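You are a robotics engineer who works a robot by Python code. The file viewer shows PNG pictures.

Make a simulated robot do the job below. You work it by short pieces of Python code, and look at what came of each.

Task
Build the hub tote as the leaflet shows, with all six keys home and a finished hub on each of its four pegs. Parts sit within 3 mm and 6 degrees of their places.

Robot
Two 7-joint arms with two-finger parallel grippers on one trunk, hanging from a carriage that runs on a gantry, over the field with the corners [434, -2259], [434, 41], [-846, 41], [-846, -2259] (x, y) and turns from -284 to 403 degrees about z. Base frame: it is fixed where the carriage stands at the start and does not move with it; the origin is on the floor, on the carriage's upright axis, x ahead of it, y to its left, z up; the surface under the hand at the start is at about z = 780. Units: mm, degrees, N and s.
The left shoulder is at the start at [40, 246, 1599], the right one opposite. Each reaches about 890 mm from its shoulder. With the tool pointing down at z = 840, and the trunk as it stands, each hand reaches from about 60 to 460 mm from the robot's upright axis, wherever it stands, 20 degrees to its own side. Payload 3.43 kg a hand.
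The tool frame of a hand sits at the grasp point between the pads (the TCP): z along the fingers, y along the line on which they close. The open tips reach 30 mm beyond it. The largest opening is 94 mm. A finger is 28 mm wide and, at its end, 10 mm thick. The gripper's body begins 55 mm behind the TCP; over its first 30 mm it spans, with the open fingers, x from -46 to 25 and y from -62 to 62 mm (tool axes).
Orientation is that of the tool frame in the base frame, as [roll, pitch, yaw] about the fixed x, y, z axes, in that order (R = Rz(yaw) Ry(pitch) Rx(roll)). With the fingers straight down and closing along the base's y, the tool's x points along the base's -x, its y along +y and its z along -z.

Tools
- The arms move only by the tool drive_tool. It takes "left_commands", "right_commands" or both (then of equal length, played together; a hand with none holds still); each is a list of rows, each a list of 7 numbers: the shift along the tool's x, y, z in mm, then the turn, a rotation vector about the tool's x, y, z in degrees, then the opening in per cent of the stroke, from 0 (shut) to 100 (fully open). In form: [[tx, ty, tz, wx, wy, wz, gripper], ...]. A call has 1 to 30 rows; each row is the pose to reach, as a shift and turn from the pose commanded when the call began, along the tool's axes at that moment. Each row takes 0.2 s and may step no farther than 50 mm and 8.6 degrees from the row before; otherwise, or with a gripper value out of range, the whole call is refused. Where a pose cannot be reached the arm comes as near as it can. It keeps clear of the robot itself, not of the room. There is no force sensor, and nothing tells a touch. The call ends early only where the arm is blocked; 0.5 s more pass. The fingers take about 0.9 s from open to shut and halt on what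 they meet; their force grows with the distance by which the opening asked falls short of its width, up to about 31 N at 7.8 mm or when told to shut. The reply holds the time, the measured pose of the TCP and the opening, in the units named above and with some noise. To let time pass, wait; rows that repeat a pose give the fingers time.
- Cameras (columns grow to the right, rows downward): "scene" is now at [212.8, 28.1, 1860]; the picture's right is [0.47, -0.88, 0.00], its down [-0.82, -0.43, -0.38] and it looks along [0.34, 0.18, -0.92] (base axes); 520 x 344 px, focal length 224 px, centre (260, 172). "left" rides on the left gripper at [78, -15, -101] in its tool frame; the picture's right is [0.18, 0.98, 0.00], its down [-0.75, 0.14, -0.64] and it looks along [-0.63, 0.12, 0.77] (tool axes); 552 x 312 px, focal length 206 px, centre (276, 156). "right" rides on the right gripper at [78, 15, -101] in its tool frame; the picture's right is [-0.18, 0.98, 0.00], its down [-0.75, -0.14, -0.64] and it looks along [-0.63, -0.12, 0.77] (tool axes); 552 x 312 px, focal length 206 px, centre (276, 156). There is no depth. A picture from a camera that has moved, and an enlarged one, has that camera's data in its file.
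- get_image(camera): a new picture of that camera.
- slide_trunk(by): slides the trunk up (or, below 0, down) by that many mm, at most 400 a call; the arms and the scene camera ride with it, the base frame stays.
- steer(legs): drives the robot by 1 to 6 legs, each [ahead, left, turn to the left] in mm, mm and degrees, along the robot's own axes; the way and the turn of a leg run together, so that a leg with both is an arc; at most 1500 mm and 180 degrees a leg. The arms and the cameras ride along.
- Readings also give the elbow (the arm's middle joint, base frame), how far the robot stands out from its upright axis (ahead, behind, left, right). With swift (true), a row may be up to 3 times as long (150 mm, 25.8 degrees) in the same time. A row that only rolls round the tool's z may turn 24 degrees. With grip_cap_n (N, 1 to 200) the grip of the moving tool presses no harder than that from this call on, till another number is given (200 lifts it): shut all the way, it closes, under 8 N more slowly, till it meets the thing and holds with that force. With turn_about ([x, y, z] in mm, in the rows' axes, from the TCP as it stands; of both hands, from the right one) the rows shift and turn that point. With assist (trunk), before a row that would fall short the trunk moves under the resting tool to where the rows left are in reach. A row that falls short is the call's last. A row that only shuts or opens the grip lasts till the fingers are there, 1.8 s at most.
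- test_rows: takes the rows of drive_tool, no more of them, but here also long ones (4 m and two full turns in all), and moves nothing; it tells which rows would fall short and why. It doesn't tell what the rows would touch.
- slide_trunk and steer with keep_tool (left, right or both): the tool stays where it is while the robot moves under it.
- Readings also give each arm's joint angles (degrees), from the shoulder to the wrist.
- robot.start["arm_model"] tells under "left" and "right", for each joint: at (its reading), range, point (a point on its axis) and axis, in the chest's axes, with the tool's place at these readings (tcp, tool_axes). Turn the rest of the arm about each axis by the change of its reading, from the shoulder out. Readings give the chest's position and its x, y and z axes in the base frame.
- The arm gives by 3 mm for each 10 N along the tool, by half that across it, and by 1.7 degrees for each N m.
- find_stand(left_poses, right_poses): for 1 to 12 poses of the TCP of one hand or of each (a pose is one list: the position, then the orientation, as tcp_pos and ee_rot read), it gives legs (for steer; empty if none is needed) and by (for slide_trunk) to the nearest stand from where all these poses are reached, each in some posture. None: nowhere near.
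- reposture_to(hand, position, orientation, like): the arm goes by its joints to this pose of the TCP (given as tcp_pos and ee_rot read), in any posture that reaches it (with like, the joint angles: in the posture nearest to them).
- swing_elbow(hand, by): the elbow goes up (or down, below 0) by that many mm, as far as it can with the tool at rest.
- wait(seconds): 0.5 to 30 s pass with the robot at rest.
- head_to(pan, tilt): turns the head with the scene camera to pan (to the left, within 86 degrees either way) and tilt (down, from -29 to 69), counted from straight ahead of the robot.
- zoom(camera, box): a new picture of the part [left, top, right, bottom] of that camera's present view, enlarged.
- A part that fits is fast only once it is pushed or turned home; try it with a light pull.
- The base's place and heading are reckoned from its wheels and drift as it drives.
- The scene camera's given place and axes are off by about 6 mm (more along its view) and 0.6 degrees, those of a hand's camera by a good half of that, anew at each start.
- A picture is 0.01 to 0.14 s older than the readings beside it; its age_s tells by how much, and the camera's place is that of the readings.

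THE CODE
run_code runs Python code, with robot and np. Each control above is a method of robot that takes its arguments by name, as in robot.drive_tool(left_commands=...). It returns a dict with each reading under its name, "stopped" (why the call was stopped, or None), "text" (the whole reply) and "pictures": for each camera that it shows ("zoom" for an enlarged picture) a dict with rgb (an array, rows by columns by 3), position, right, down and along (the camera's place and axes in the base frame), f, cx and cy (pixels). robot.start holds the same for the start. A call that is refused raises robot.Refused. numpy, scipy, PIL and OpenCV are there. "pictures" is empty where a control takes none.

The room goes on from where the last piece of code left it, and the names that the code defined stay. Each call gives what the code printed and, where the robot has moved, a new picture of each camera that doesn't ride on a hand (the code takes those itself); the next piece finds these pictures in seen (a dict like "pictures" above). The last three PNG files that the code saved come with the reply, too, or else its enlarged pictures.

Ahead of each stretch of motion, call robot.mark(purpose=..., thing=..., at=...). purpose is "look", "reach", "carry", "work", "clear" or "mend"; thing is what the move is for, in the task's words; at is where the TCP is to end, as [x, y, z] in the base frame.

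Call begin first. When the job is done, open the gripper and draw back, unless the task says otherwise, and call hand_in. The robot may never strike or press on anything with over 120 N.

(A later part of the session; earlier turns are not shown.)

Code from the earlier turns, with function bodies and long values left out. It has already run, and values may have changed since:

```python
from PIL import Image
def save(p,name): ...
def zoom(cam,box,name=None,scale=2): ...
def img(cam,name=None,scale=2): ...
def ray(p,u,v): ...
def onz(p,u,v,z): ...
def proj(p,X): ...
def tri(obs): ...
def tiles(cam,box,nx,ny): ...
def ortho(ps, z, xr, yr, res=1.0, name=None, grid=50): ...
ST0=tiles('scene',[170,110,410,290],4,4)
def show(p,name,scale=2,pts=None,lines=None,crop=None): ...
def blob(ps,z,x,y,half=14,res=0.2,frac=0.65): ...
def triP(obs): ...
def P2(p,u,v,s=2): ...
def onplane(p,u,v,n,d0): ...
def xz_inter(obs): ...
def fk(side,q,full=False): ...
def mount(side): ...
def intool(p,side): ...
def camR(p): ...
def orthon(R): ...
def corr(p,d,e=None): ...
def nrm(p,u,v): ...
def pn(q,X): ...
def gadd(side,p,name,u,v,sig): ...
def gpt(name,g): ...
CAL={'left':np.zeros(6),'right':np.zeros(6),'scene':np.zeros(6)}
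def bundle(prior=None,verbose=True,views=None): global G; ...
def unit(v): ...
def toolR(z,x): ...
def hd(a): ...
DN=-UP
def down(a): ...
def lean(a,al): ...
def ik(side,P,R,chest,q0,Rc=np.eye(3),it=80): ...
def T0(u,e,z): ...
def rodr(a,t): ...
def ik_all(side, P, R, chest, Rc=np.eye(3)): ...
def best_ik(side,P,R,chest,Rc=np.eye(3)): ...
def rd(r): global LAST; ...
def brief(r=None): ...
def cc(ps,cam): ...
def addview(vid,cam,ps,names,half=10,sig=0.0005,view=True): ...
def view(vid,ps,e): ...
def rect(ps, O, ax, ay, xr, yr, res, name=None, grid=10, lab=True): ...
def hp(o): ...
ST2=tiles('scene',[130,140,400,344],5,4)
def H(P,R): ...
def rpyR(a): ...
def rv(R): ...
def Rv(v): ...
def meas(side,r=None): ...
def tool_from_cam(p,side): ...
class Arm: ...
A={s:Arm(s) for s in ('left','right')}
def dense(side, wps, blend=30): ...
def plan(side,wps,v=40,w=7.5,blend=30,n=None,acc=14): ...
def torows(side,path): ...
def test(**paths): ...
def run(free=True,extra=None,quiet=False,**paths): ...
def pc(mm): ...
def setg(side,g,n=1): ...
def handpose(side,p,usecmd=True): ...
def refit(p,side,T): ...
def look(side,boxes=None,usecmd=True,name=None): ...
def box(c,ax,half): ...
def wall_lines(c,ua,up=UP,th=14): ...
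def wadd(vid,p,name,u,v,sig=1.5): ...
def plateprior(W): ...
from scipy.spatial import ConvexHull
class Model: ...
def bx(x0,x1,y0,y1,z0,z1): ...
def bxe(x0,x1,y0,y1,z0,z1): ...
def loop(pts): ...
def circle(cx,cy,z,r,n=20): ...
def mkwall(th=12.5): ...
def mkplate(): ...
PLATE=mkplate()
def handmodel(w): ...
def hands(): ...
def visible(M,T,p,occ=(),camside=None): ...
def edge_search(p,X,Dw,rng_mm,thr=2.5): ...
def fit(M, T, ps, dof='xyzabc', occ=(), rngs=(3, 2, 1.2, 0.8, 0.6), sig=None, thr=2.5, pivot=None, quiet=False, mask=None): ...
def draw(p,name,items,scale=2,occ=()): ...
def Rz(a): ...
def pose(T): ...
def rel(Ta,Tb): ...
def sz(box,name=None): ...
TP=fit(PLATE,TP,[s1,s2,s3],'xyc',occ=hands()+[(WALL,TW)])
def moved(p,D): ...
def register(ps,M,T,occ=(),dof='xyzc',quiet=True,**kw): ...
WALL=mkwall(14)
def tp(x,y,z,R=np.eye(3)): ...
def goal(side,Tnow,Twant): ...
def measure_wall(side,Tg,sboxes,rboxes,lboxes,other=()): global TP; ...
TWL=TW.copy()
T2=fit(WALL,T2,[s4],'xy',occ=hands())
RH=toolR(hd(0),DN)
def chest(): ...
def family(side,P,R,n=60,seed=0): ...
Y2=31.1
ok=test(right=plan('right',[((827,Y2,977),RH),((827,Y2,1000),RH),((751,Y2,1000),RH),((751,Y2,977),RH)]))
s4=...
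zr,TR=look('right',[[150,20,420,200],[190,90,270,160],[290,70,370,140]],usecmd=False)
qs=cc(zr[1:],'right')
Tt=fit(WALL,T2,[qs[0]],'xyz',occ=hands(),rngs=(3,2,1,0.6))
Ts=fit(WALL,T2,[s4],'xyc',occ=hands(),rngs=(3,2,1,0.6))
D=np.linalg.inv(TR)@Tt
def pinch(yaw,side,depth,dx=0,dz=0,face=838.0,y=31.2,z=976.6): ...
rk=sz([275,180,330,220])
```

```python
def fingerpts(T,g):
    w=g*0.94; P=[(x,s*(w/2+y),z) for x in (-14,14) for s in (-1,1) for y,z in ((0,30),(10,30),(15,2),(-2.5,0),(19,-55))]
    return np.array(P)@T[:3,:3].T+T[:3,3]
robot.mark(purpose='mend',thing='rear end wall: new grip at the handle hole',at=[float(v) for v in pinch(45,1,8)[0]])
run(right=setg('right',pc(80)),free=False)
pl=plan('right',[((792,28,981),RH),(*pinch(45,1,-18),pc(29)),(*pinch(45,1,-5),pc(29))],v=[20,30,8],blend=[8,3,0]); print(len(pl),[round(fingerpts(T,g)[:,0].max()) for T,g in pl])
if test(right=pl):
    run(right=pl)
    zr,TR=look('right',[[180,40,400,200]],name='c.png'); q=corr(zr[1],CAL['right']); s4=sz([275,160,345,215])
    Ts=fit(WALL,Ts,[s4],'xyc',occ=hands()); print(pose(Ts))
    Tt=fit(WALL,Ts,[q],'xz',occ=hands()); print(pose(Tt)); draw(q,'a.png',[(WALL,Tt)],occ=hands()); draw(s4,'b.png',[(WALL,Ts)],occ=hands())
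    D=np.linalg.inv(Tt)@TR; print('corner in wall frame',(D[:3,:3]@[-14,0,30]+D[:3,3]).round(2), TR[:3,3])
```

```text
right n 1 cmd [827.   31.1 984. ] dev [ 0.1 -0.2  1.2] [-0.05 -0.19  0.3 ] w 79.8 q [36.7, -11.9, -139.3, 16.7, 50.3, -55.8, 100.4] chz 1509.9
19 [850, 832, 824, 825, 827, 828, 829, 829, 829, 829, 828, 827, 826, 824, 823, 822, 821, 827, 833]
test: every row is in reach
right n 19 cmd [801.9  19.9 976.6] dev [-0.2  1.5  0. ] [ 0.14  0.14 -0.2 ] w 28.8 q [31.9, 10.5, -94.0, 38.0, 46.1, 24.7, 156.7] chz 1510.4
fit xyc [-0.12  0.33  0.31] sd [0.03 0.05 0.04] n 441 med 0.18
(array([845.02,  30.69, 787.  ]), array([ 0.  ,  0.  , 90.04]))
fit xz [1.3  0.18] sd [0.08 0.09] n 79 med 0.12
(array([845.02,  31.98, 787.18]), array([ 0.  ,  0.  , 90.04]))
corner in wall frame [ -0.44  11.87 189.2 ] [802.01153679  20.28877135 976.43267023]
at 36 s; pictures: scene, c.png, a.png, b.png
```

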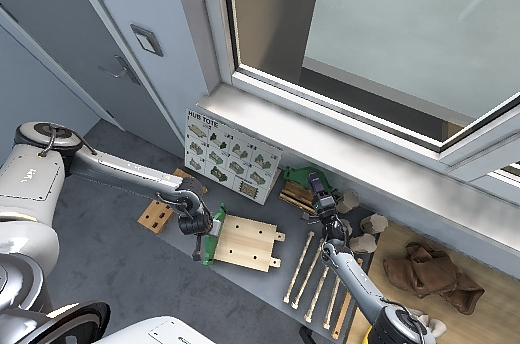

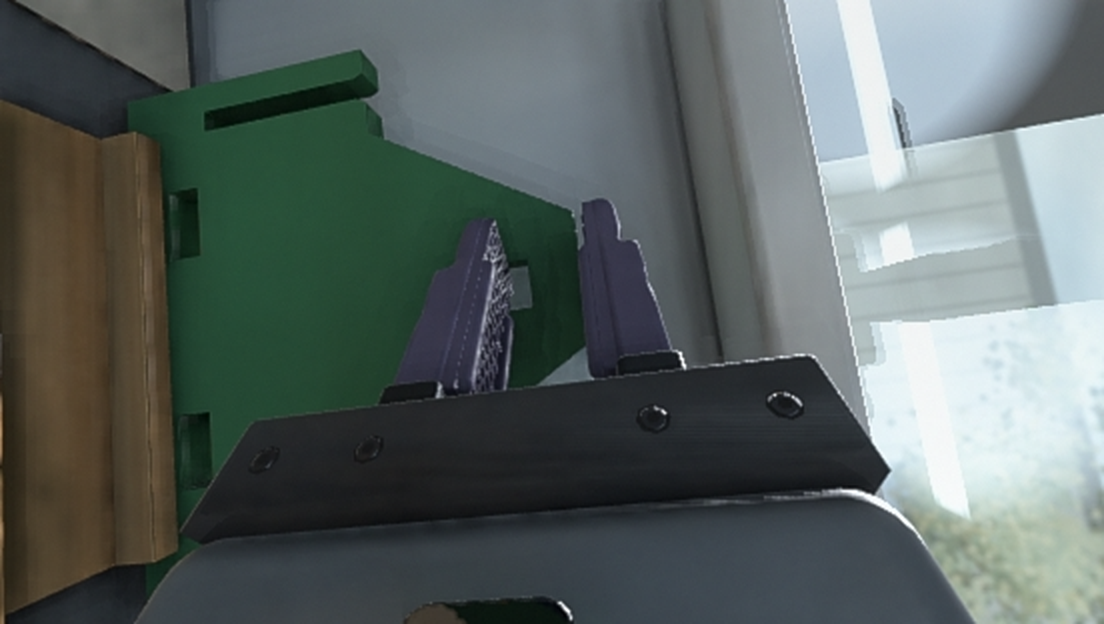

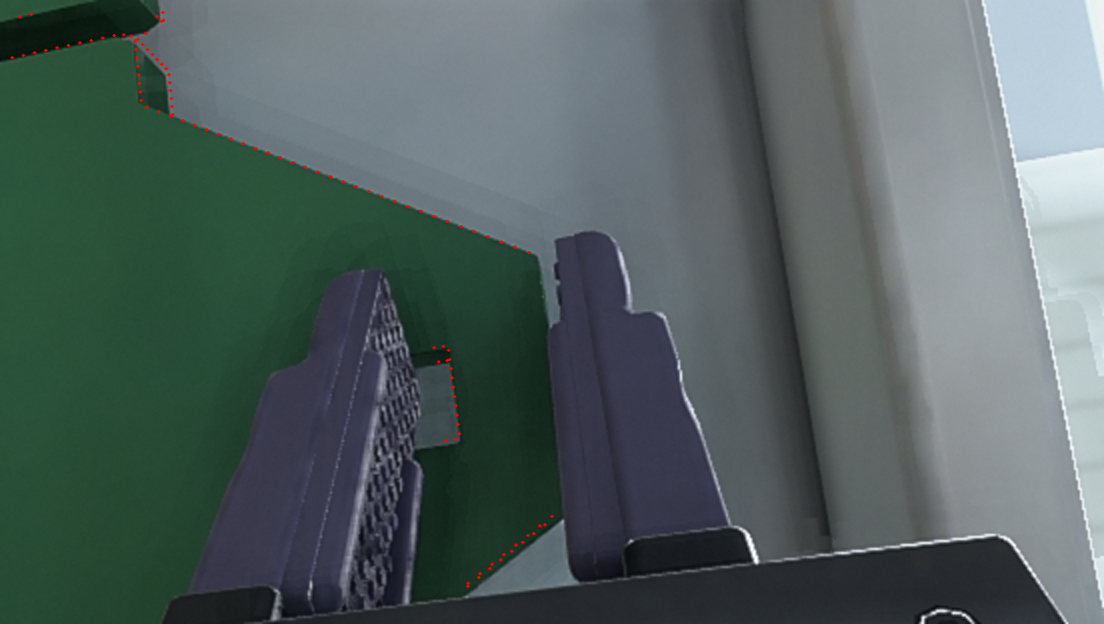

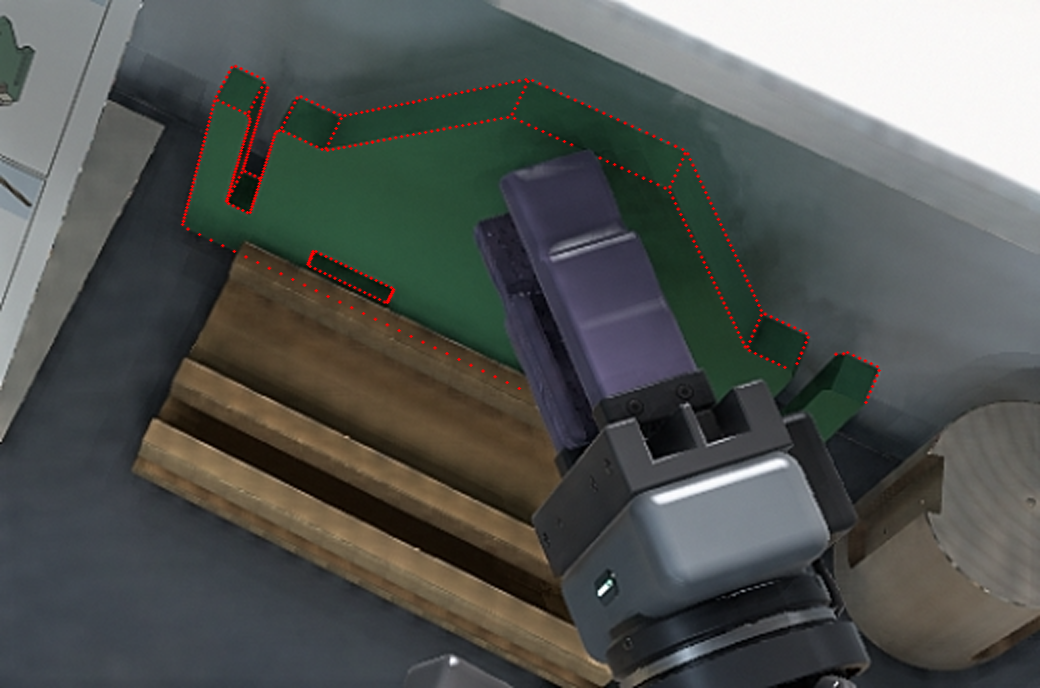

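```python
P=A['right'].P+[12.9,0.2,0.6]; Rp=A['right'].R
run(right=plan('right',[(P,Rp)],v=6))
run(right=setg('right',0),free=False)
if 17<LAST['right_grip_width']<26:
    robot.mark(purpose='carry',thing='rear end wall, out from under the sill to the front slot',at=[float(v) for v in P-[76,0,0]])
    run(right=plan('right',[(P+[0,0,23],Rp)],v=8),free=False)
    zr,TR=look('right',[[50,20,330,260]],name='c.png'); q=corr(zr[1],CAL['right']); s4=sz([275,160,345,215])
    Tt=fit(WALL,H((845.2,30.9,809.5),Rz(90)),[q,s4],occ=hands(),rngs=(5,3,2,1,0.6)); print(pose(Tt)); draw(q,'a.png',[(WALL,Tt)],occ=hands()); draw(s4,'b.png',[(WALL,Tt)],occ=hands())
```

```text
right n 3 cmd [814.7  20.3 977.1] dev [-0.2  1.2  0.8] [0.18 0.05 0.02] w 28.8 q [31.0, 9.7, -87.0, 37.1, 40.4, 28.9, 151.8] chz 1510.2
right n 1 cmd [814.7  20.6 977.3] dev [-0.4  0.9  0.3] [ 0.15  0.04 -0.09] w 20.2 q [31.0, 9.7, -87.0, 37.0, 40.4, 28.9, 151.8] chz 1510.2
right n 4 cmd [ 814.7   20.3 1000.1] dev [-1.  -1.4 -0.8] [-0.1   0.19  0.02] w 20.2 q [32.9, 15.6, -89.5, 48.6, 39.5, 22.6, 150.2] chz 1510.2
fit xyzabc [-1.92  0.97  0.73  0.07  0.19  0.06] sd [0.05 0.09 0.1  0.03 0.03 0.03] n 715 med 0.22
(array([844.23,  28.98, 810.23]), array([ 0.07,  0.19, 90.06]))
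at 39 s; pictures: scene, c.png, a.png, b.png
```

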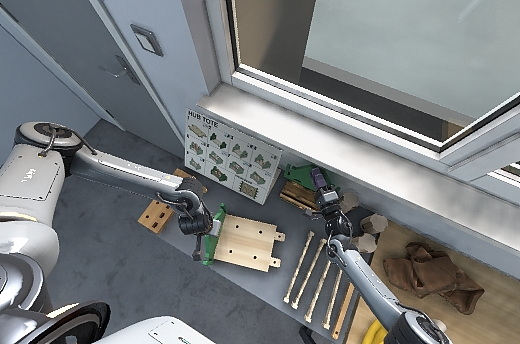

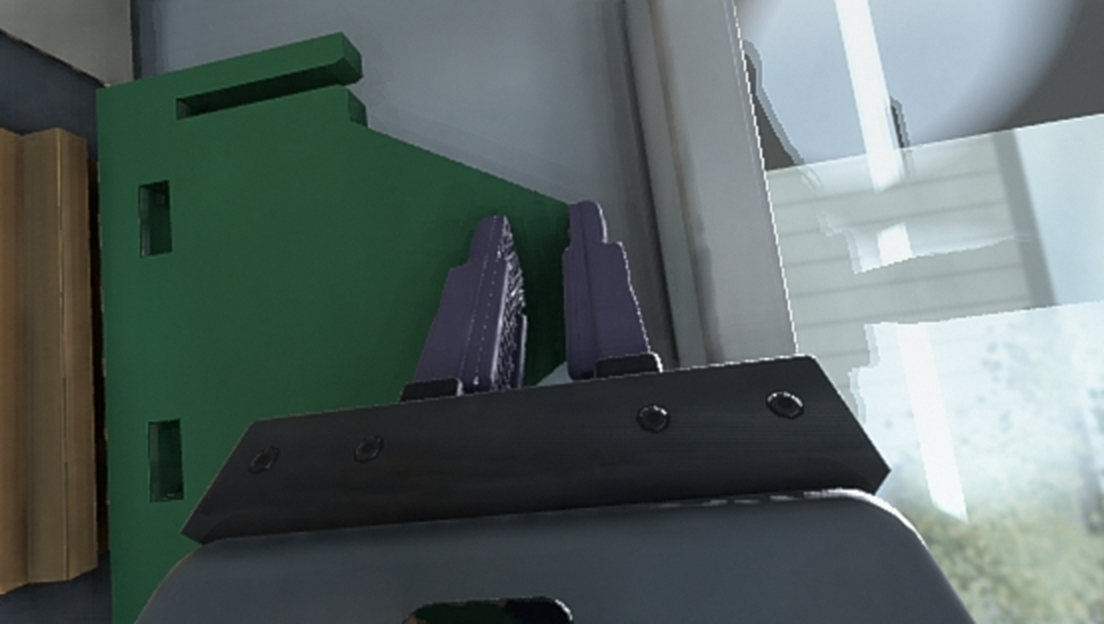

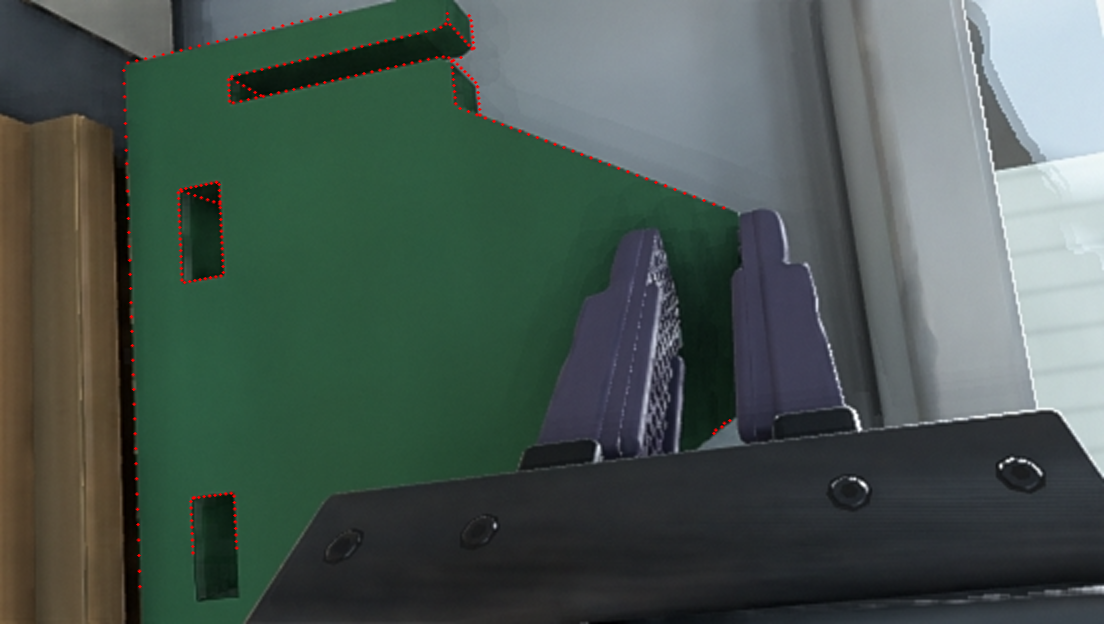

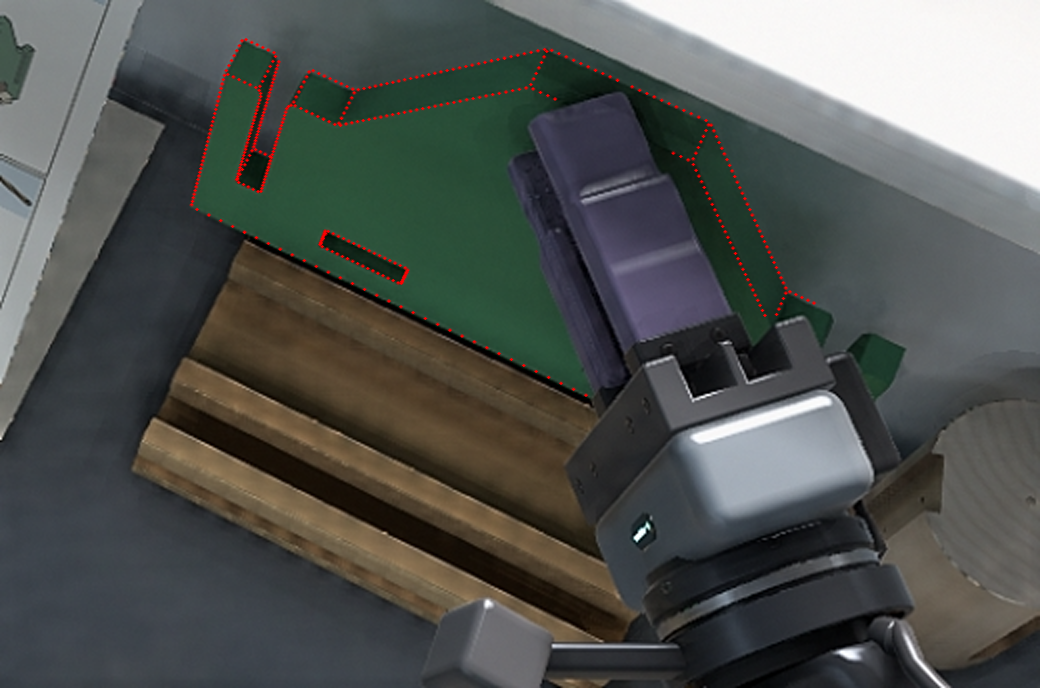

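```python
run(right=plan('right',[goal('right',Tt,H((769.2,30.5,807.5),Rz(90)))],v=16,acc=7),free=False)
zr,TR=look('right',[[50,20,330,260]]); q=corr(zr[1],CAL['right']); s4=sz([268,165,338,220])
Tt=fit(WALL,H((769.2,30.5,807.5),Rz(90)),[q,s4],occ=hands(),rngs=(4,3,2,1,0.6)); print(pose(Tt)); draw(q,'a.png',[(WALL,Tt)],occ=hands()); draw(s4,'b.png',[(WALL,Tt)],occ=hands());
```

```text
right n 7 cmd [739.5  21.3 997.4] dev [-0.3  0.2  0.1] [-0.01 -0.16 -0.12] w 20.2 q [27.4, 22.8, -91.7, 64.3, 43.4, 17.7, 142.5] chz 1510.2
fit xyzabc [-0.09  0.11  2.37 -0.02 -0.03 -0.15] sd [0.05 0.06 0.09 0.02 0.03 0.03] n 736 med 0.21
(array([769.09,  30.41, 809.87]), array([-0.02, -0.03, 89.85]))
at 41 s; pictures: scene, a.png, b.png
```

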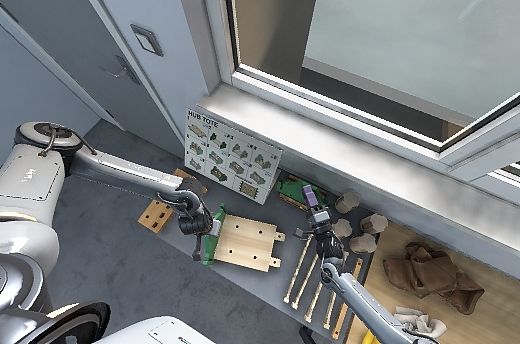

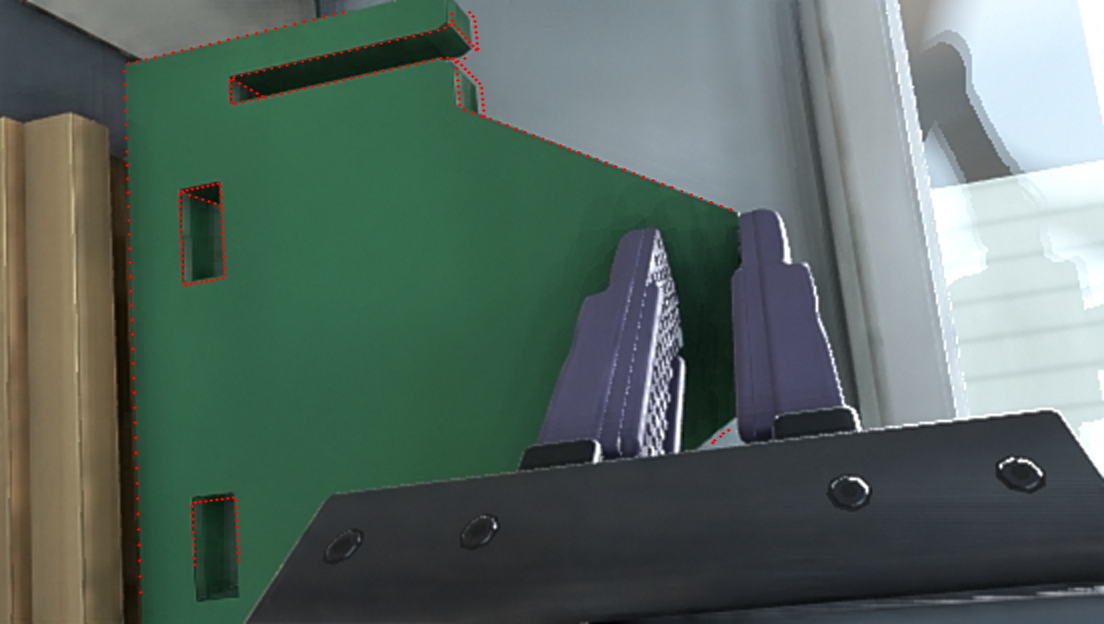

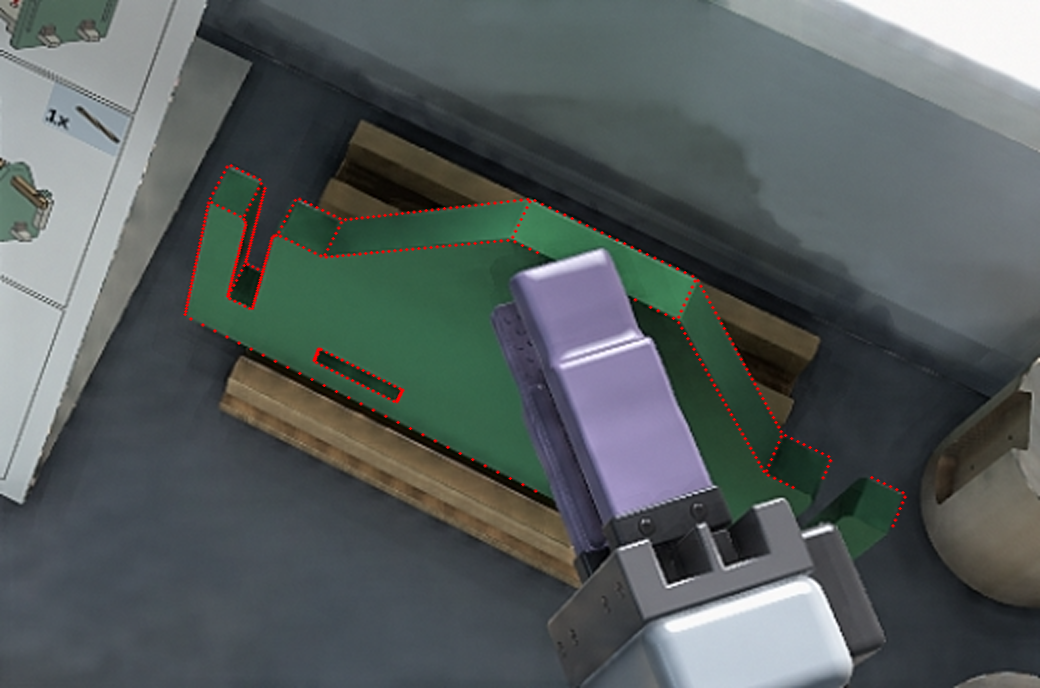

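```python
T_=Tt.copy(); T_[2,3]=807.3
Tt=fit(WALL,T_,[s4],'xyc',occ=hands(),rngs=(2,1,0.6)); print(pose(Tt))
run(right=plan('right',[goal('right',Tt,H((769.2,30.5,804.5),Rz(90))),goal('right',Tt,H((769.2,30.5,786.3),Rz(90)))],v=[3,6],blend=1),free=False)
zr,TR=look('right',[[50,20,330,260]]); q=corr(zr[1],CAL['right']); s4=sz([268,165,338,220])
Tt=fit(WALL,H((769.2,30.5,787),Rz(90)),[q,s4],occ=hands(),rngs=(4,3,2,1,0.6)); print(pose(Tt)); draw(q,'a.png',[(WALL,Tt)],occ=hands()); draw(s4,'b.png',[(WALL,Tt)],occ=hands());
```

```text
fit xyc [ 0.05 -1.11  0.14] sd [0.03 0.04 0.03] n 468 med 0.15
(array([770.2 ,  30.45, 807.3 ]), array([-0.02, -0.03, 89.99]))
right n 5 cmd [738.5  21.4 976.4] dev [ 6.   0.6 18. ] [ 0.87 -2.17  0.18] w 20.4 q [26.3, 20.0, -90.0, 58.9, 44.7, 22.1, 143.1] chz 1510.3
fit xyzabc [ 1.49 -1.19  0.23 -0.45 -0.89  0.74] sd [0.12 0.14 0.2  0.04 0.06 0.06] n 374 med 0.32
(array([770.39,  31.99, 787.23]), array([-0.46, -0.89, 90.75]))
at 42 s; pictures: scene, a.png, b.png
```

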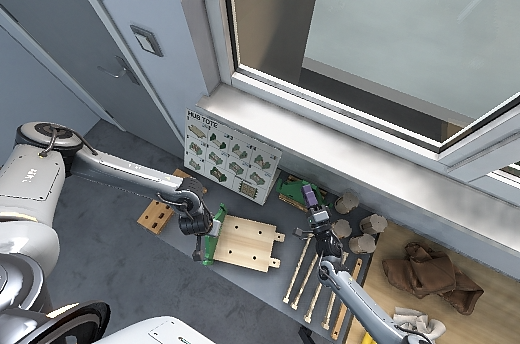

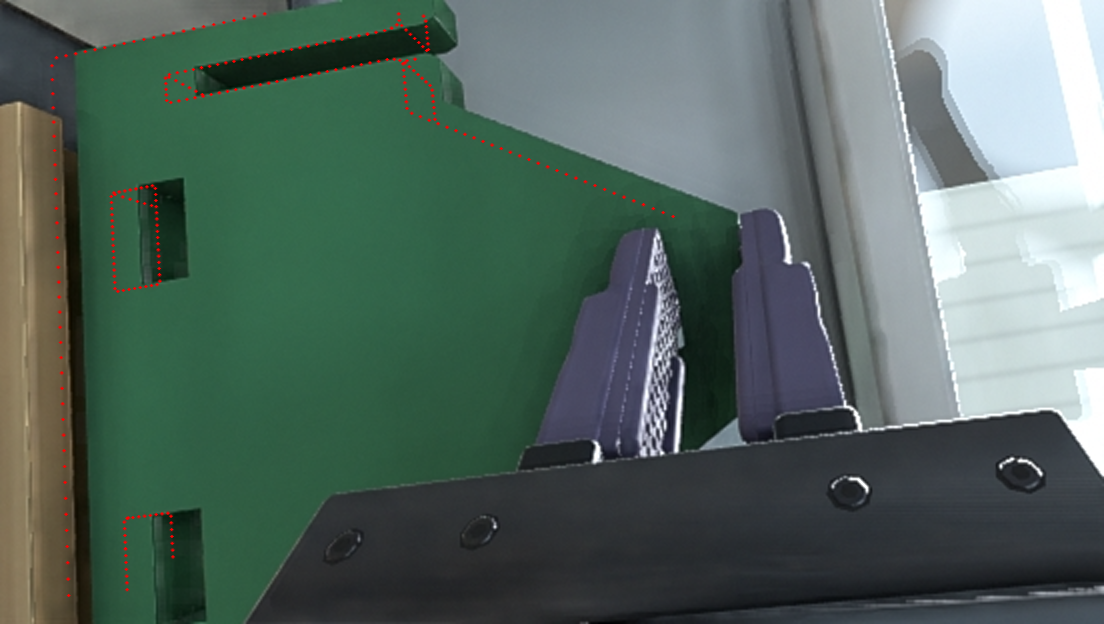

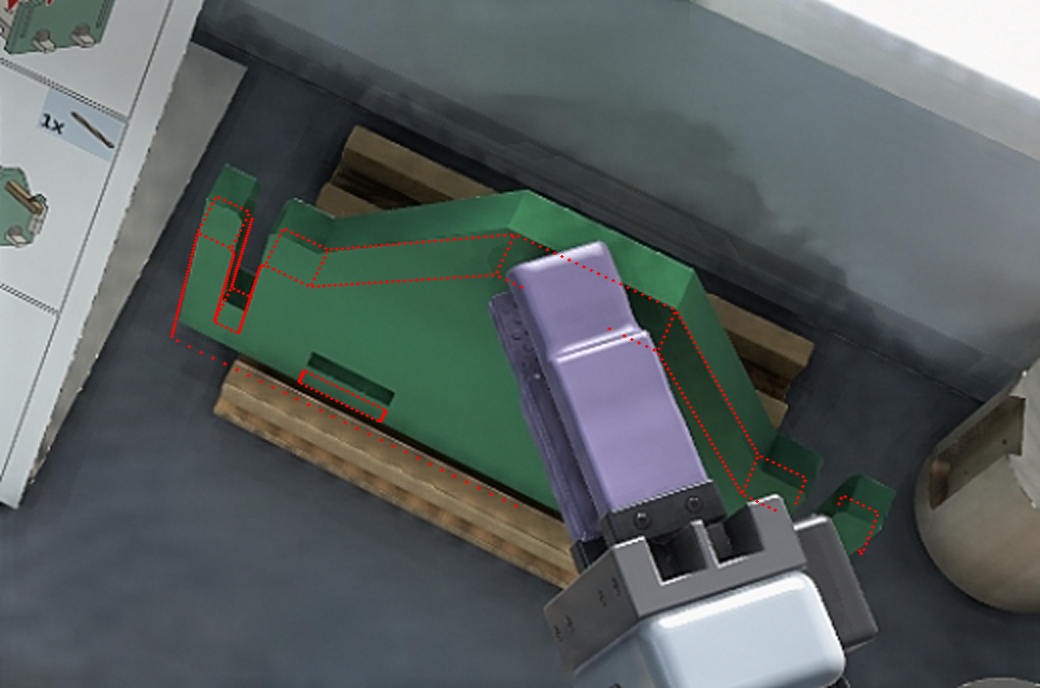

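```python
print(LAST['text']); print(s4['position'],s4['along'],rk['position'],rk['along'])
zr,TR=look('right',[[50,20,330,260],[40,40,130,130]],usecmd=False); q=corr(zr[1],CAL['right'])
Tg=H((769,30.5,803),Rz(90)@Rv([1.6,0,0]))
Tt=fit(WALL,Tg,[q,s4],occ=hands(),rngs=(6,4,3,2,1,0.6)); print(pose(Tt)); draw(q,'a.png',[(WALL,Tt)],occ=hands()); draw(s4,'b.png',[(WALL,Tt)],occ=hands());
s5=sz([270,180,320,213]); rect([s5],(0,0,803),(0,-1,0),(1,0,0),(-155,45),(735,850),0.2,'c.png',grid=10);
```

```text
t: 42.3
left_tcp_pos: [479.3, 270.6, 965.9]
left_ee_rot: [-179.8, 0.5, -165.1]
left_grip_width: 18.0
left_joint angles: [49.1, 54.8, -104.6, 118.4, -52.9, -42.5, 156.9]
left_elbow: [447.5, 537.0, 1357.0]
right_tcp_pos: [744.5, 22.0, 994.4]
right_ee_rot: [87.7, 0.8, 135.1]
right_grip_width: 20.4
right_joint angles: [26.3, 20.0, -90.0, 58.9, 44.7, 22.1, 143.1]
right_elbow: [434.1, -303.1, 1214.7]
right joints allow a turn about the tool's z of: [120.0, -350.0]
trunk travel left (down, up): [-662.0, 119.0]
robot x, y, heading: [243.0, 28.9, 0.0]
stands out: [528.0, 94.0, 578.0, 404.0]
chest position: [248.7, 30.6, 1510.3]
chest axes: [[1.0, 0.0015, 0.0014], [-0.0015, 1.0, -0.0006], [-0.0014, 0.0006, 1.0]]
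head pan, tilt: [28.0, 67.5]
[ 461.74397021   63.24961688 1759.4404751 ] [ 0.33789627  0.17991177 -0.92382783] [ 461.33113824   63.4546313  1758.54167775] [ 0.33690109  0.18031896 -0.92411186]
fit xyzabc [ 0.67 -1.    1.69  0.16 -0.04 -0.07] sd [0.06 0.08 0.09 0.02 0.03 0.03] n 787 med 0.29
(array([770.05,  31.17, 804.66]), array([ 1.76, -0.03, 89.93]))
at 42 s; pictures: a.png, b.png, c.png
```

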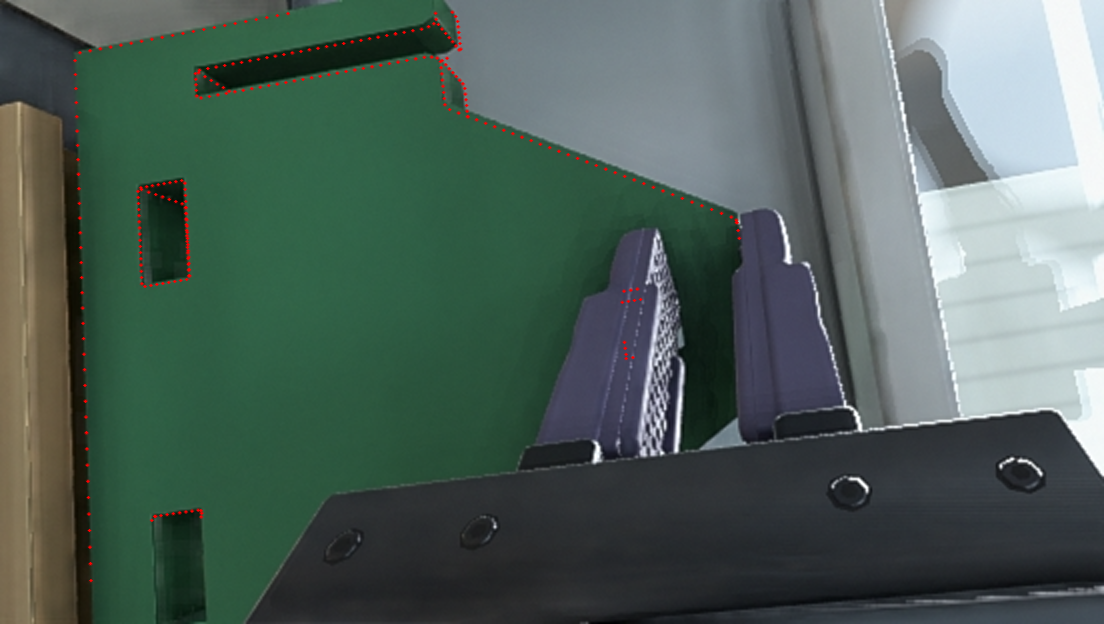

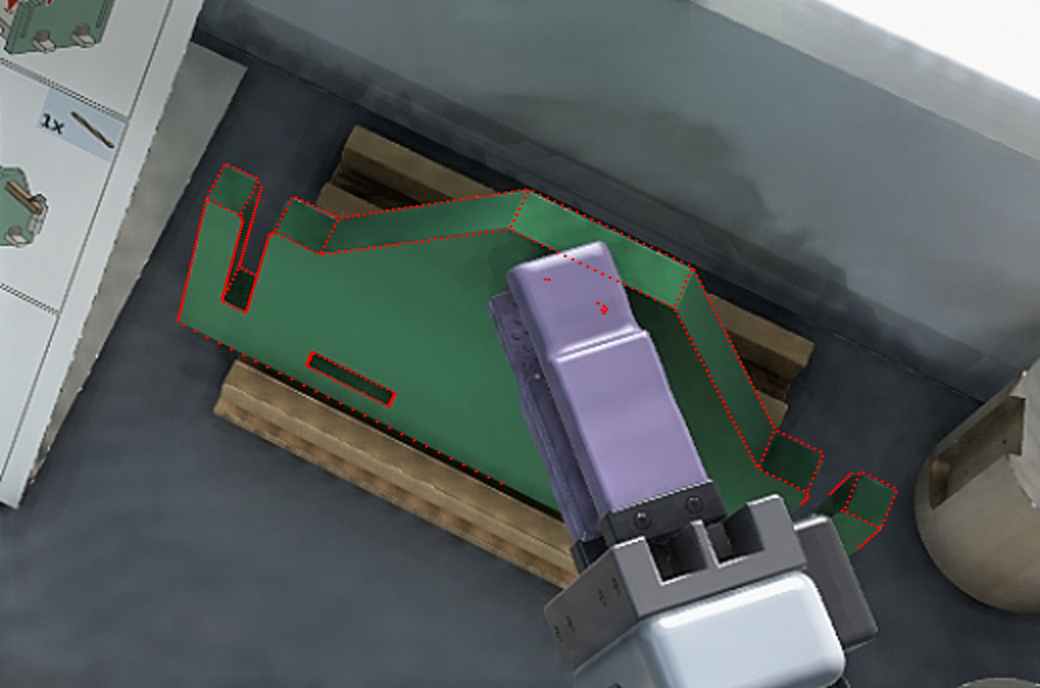

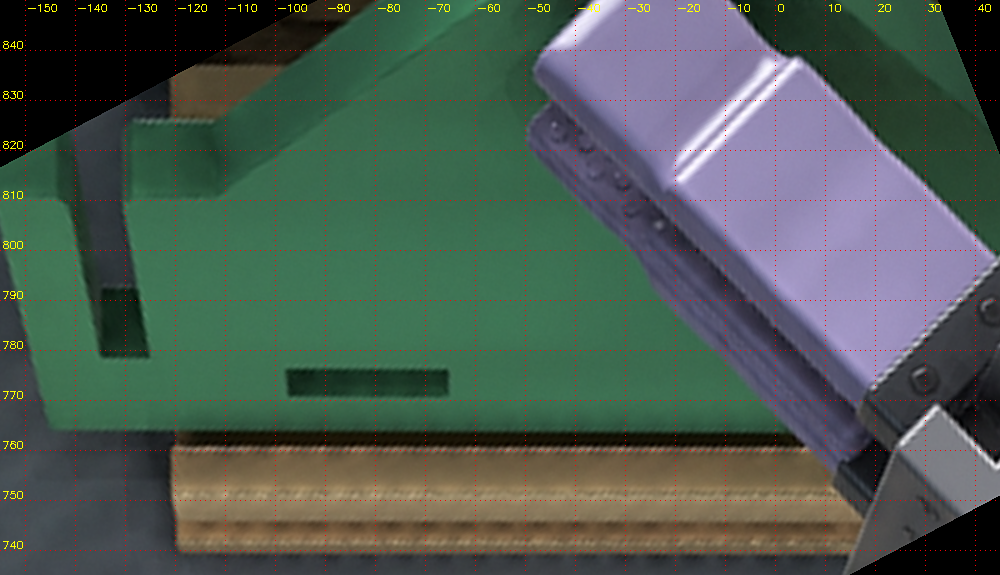

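```python
robot.mark(purpose='mend',thing='rear end wall: off the rib, into the front slot',at=[736,21.4,977])
P=A['right'].P; Rp=A['right'].R
run(right=plan('right',[(P+[0,0,21],Rp)],v=6),free=False)
zr,TR=look('right',[[50,20,330,260],[40,40,130,130]],usecmd=False); q=corr(zr[1],CAL['right']); s4=sz([268,165,338,220])
best=None
Tt=fit(WALL,H((764,30.5,807),Rz(90)@Rv([1.6,0,0])),[q,s4],occ=hands(),rngs=(8,6,4,3,2,1,0.6)); print(pose(Tt)); draw(q,'a.png',[(WALL,Tt)],occ=hands()); draw(s4,'b.png',[(WALL,Tt)],occ=hands());
s5=sz([270,180,320,213]); rect([s5],(0,0,803),(0,-1,0),(1,0,0),(-155,45),(735,850),0.2,'c.png',grid=10);
```

```text
right n 4 cmd [738.5  21.4 997.4] dev [-0.5 -1.2 -0.2] [-0.12  0.1  -0.23] w 20.2 q [28.0, 22.9, -92.9, 64.5, 44.2, 17.0, 143.2] chz 1509.3
fit xyzabc [-0.29 -2.29  0.19 -0.5   0.04  0.05] sd [0.06 0.08 0.1  0.02 0.04 0.03] n 747 med 0.27
(array([766.3 ,  30.21, 807.13]), array([ 1.1 ,  0.04, 90.05]))
at 43 s; pictures: scene, a.png, b.png, c.png
```

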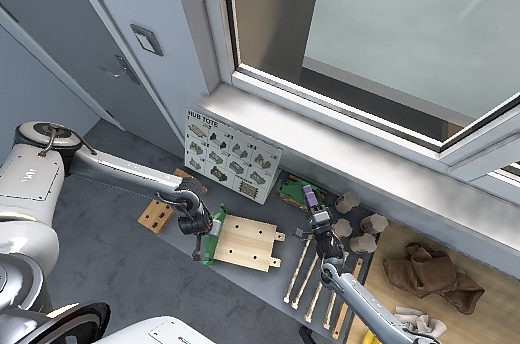

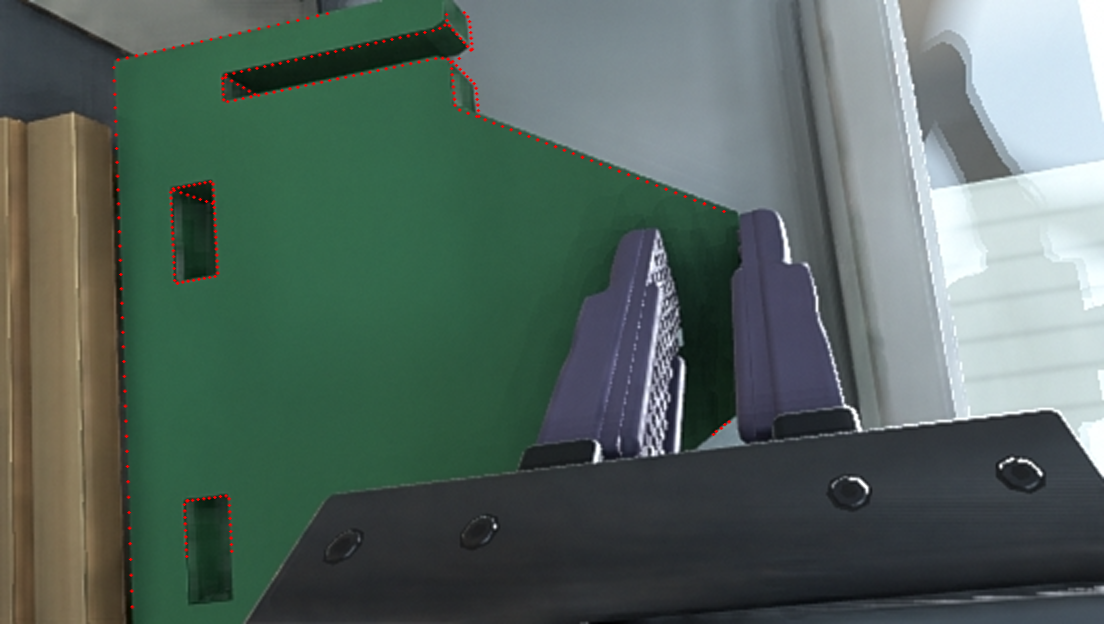

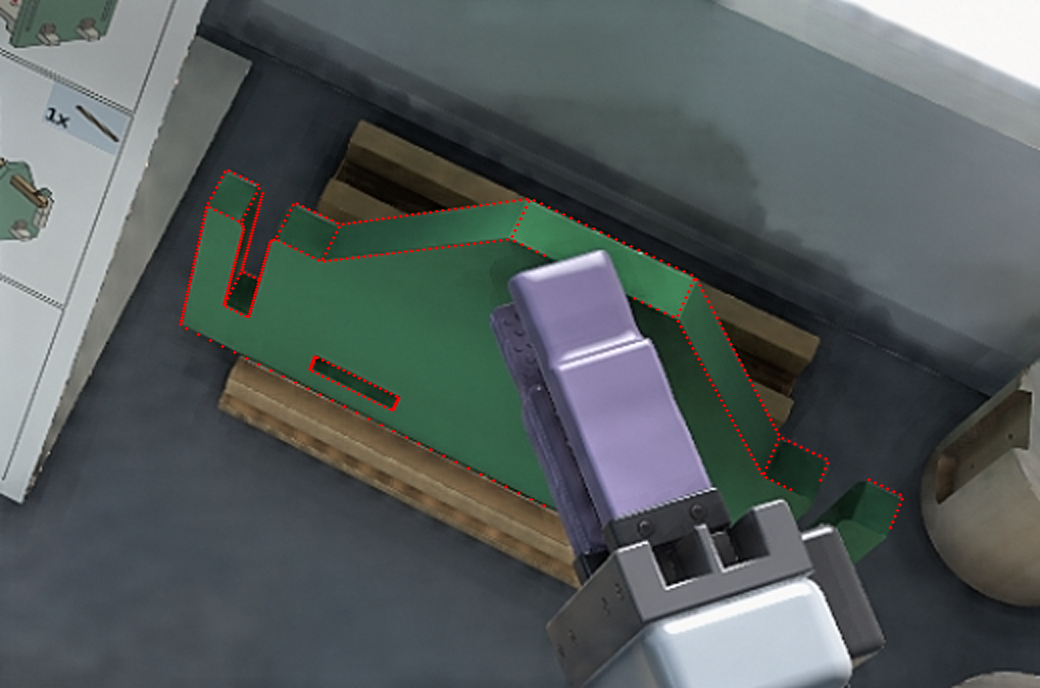

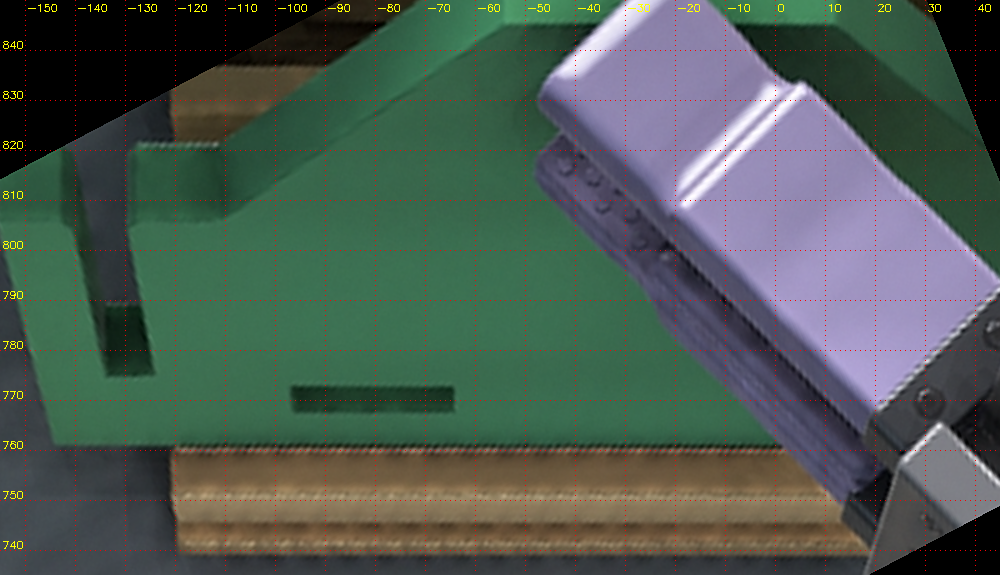

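```python
def gapmeas():
    s5=sz([270,180,320,213]); out=[]
    for y in (110,70,35):
        o=rect([s5],(0,0,803),(0,-1,0),(1,0,0),(-y-8,-y+8),(755,770),0.05,grid=0).astype(float).mean(1); xs=770-np.arange(len(o))*0.05
        gr=o[:,1]-o[:,0]; rd_=o[:,0]; g0_=gr[xs>767].mean(); r0=rd_[xs<758].mean()
        xw=xs[np.argmax(gr<g0_*0.5)]; xr=xs[np.argmax(rd_>(r0+rd_.min())/2+0*r0)] if False else xs[len(xs)-1-np.argmax(rd_[::-1]<(r0+rd_.min())/2)]
        out.append((round(xw,2),round(xr,2)))
    rect([s5],(0,0,803),(0,-1,0),(1,0,0),(-135,-15),(745,790),0.12,'c.png',grid=5); return out
print(gapmeas())
P=A['right'].P
run(right=plan('right',[(P+[1.2,0,-2.6],Rp)],v=2),free=False)
print(gapmeas(),LAST['right_tcp_pos'],tool_from_cam(img('right'),'right')[:3,3].round(1))
```

```text
[(np.float64(761.25), np.float64(760.6)), (np.float64(761.05), np.float64(760.55)), (np.float64(761.15), np.float64(760.55))]
right n 2 cmd [739.7  21.4 994.8] dev [-1.1 -1.   0.4] [ 0.02 -0.05 -0.13] w 20.2 q [27.8, 22.3, -92.7, 63.3, 44.3, 17.6, 143.4] chz 1509.6
[(np.float64(761.65), np.float64(760.55)), (np.float64(761.5), np.float64(760.55)), (np.float64(761.55), np.float64(760.45))] [738.6, 20.4, 995.2] [739.5  20.9 995. ]
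at 44 s; pictures: scene, c.png
```

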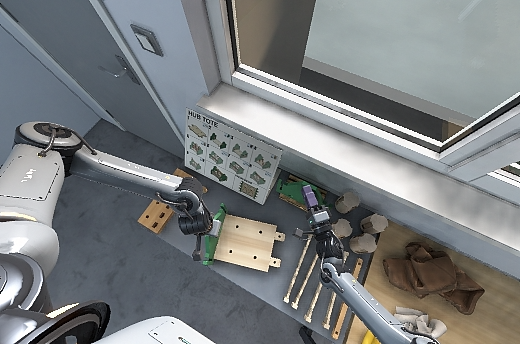

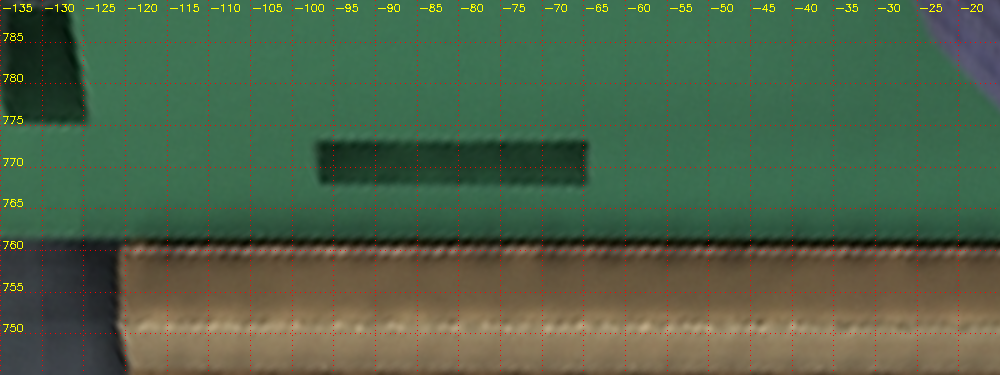

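```python
P=A['right'].P
run(right=plan('right',[(P+[0,0,-5],Rp)],v=3),free=False)
dz=LAST['right_tcp_pos'][2]-A['right'].P[2]
if dz<2:
    run(right=plan('right',[(P+[-0.3,0,-18.2],Rp)],v=6),free=False)
print(gapmeas())
```

```text
right n 2 cmd [739.7  21.4 989.8] dev [-0.  -1.4  0.3] [ 0.02 -0.05 -0.13] w 20.2 q [27.4, 21.5, -92.2, 61.5, 44.3, 18.7, 143.8] chz 1509.6
right n 3 cmd [739.4  21.4 976.6] dev [-0.6  2.   2.2] [ 0.16 -0.05 -0.03] w 20.2 q [26.2, 19.2, -91.0, 57.0, 44.5, 21.2, 144.5] chz 1509.7
[(np.float64(761.8), np.float64(760.5)), (np.float64(762.15), np.float64(760.4)), (np.float64(761.5), np.float64(760.35))]
at 46 s; pictures: scene, c.png
```

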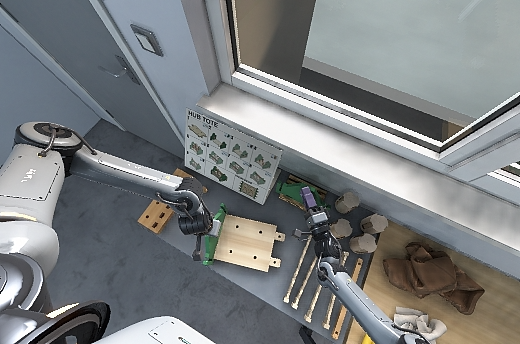

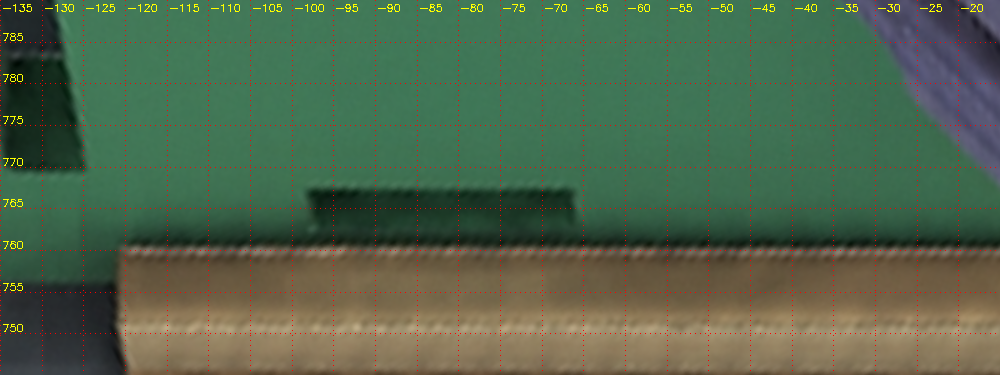

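```python
def boxpts(x0,x1,y0,y1,z0,z1,s=7):
    g=[np.linspace(a,b,max(2,int(abs(b-a)/s)+1)) for a,b in ((x0,x1),(y0,y1),(z0,z1))]; P=np.stack(np.meshgrid(*g,indexing='ij'),-1); m=np.ones(P.shape[:3],bool); m[1:-1,1:-1,1:-1]=False; return P[m]
def cylpts(r,z0,z1,n=24): return np.array([(r*np.cos(a),r*np.sin(a),z) for a in np.linspace(0,2*np.pi,n,endpoint=False) for z in np.linspace(z0,z1,max(2,int(abs(z1-z0)/8)))])
_sp=np.random.RandomState(0).randn(200,3); _sp/=np.linalg.norm(_sp,axis=1)[:,None]
def handpts(side,g):
    w=g*0.94; cy=-15 if side=='left' else 15
    P={'body':np.r_[boxpts(-25,25,-49,49,-80,-58),boxpts(-27,27,-51,51,-115,-76),boxpts(-47,-20,-18,18,-100,-55),cylpts(41,-145,-112)],
       'cam':np.r_[boxpts(66,112,cy-20,cy+20,-138,-88),boxpts(30,90,cy-8,cy+8,-140,-120)],'wrist':_sp*66+[0,0,-190],
       'fing':np.concatenate([np.r_[boxpts(-14,14,s*w/2,s*(w/2+10),3,30,4),boxpts(-14,14,s*(w/2-2.5),s*(w/2+15),-25,3,5),boxpts(-15,15,s*(w/2-2.5),s*(w/2+18),-75,-25)] for s in (-1,1)])}
    return P
def hull(p): return np.unique(ConvexHull(np.array(p,float)).equations.round(6),axis=0)
def tf(T,P): return np.asarray(P,float)@T[:3,:3].T+T[:3,3]
def cyl(x,y,r,z0,z1): return [hull(cylpts(r/np.cos(np.pi/24),z0,z1)+[x,y,0])]
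def mhull(M,T):
    out=[]
    for h in M.H: n=h[:,:3]@T[:3,:3].T; out.append(np.c_[n,h[:,3]-n@T[:3,3]])
    return out
OBS={'sill':[hull(bx(847,1000,-900,560,1044,1077))],'room':[hull(bx(899,1000,-900,900,600,1050))],'bench':[hull(bx(356,890,-900,590,700,780))],
 'leaflet':[hull([(x,y,z) for y in (163,600) for x,z in ((678,780),(822,1066),(875,780))])],'rack':[hull(bx(744,868,-61,122,780,803))],'block':[hull(bx(364,646,486,600,780,815))]}
def clear(side,path,skip=(),extra=None,held=None,show=12):
    best={}; ob={**OBS,**(extra or {})}
    o='left' if side=='right' else 'right'; hp_=handpts(o,A[o].g); ob['other hand']=[hull(tf(A[o].T,v)) for v in hp_.values()]
    full=[]; Tp,gp=A[side].T,A[side].g
    for T,g in path:
        full+=[(H((Tp[:3,3]+T[:3,3])/2,Rv(rv(T[:3,:3]@Tp[:3,:3].T)/2)@Tp[:3,:3]),(g+gp)/2),(T,g)]; Tp,gp=T,g
    for i,(T,g) in enumerate(full):
        parts=handpts(side,g if held is None else max(g,pc(LAST[side+'_grip_width'])))
        if held is not None: parts['held']=held
        for pn_,P in parts.items():
            X=tf(T,P)
            for on,hs in ob.items():
                if on in skip or (on,pn_) in skip: continue
                d=min((X@h[:,:3].T+h[:,3]).max(1).min() for h in hs)
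                if d<best.get((on,pn_),(1e9,))[0]: best[on,pn_]=(d,i//2+1)
    print('clear(%d rows):'%len(path),', '.join(f'{k[1]}-{k[0]} {v[0]:.0f}@{v[1]}' for k,v in sorted(best.items(),key=lambda kv:kv[1][0]) if v[0]<show) or 'all > %d'%show)
    return min(v[0] for v in best.values())
# hubs: top centre marks seen from the first and the present stand
hz=[zoom('scene',[328,184,392,232]),zoom('scene',[322,210,386,258])]; hz=cc(hz,'scene')
for z_ in (890,):
    o1=ortho(cc(ST0,'scene'),z_,(660,900),(-330,-90),0.45,grid=20); o2=ortho(cc(ST2,'scene'),z_,(660,900),(-330,-90),0.45,grid=20)
Image.fromarray(np.hstack([o1,o2])).save('a.png')
```

```text
at 46 s; pictures: a.png
```

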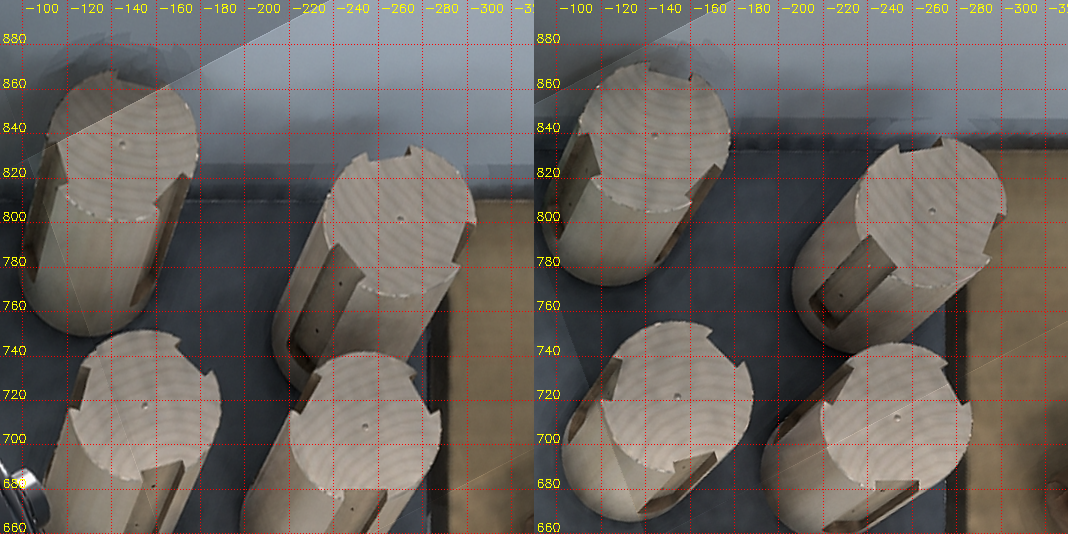

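```python
HUBS={'H1':(847,-148),'H2':(815,-275),'H3':(728,-158),'H4':(718,-260)}
for k,(x,y) in HUBS.items(): OBS[k]=cyl(x,y,35,780,871)
OBS['plate']=mhull(PLATE,TP); OBS['wallL']=mhull(WALL,TWL)
T2=H((769.5,31,787),Rz(90))
P=A['right'].P; print(A['right'].g)
A['right'].g=pc(29)
for name,w in {'a':[(P+[-20,0,2],Rp),(P+[-22,0,50],Rp),((765,31,1045),down(270),pc(40)),((769.5,31,1022),down(270))],
 'b':[(P+[-20,0,2],Rp),(P+[-25,0,25],toolR(hd(45)+DN*0.5,hd(135))),((745,25,1040),toolR(hd(20)*0.4+DN,hd(185))),((769.5,31,1030),down(270),pc(40)),((769.5,31,1020),down(270))]}.items():
    pl=plan('right',w,v=[14]+[35]*(len(w)-1),blend=12); print(name,end=' '); clear('right',pl,extra={'w2':mhull(WALL,T2)},show=30); test(right=pl)
    test(right=plan('right',w+[((769,30.3,974),None),((769,30.3,1014),None),((660,20,1010),down(260)),(T0(0,165,985),down(195)),(T0(0,117,967),None)]))
A['right'].g=0
```

```text
0.0
a clear(26 rows): fing-w2 2@1, body-sill 26@26
test: every row is in reach
test: every row is in reach
b clear(29 rows): fing-w2 2@1, body-sill 26@29
test: every row is in reach
test: every row is in reach
at 46 s; pictures: scene
```

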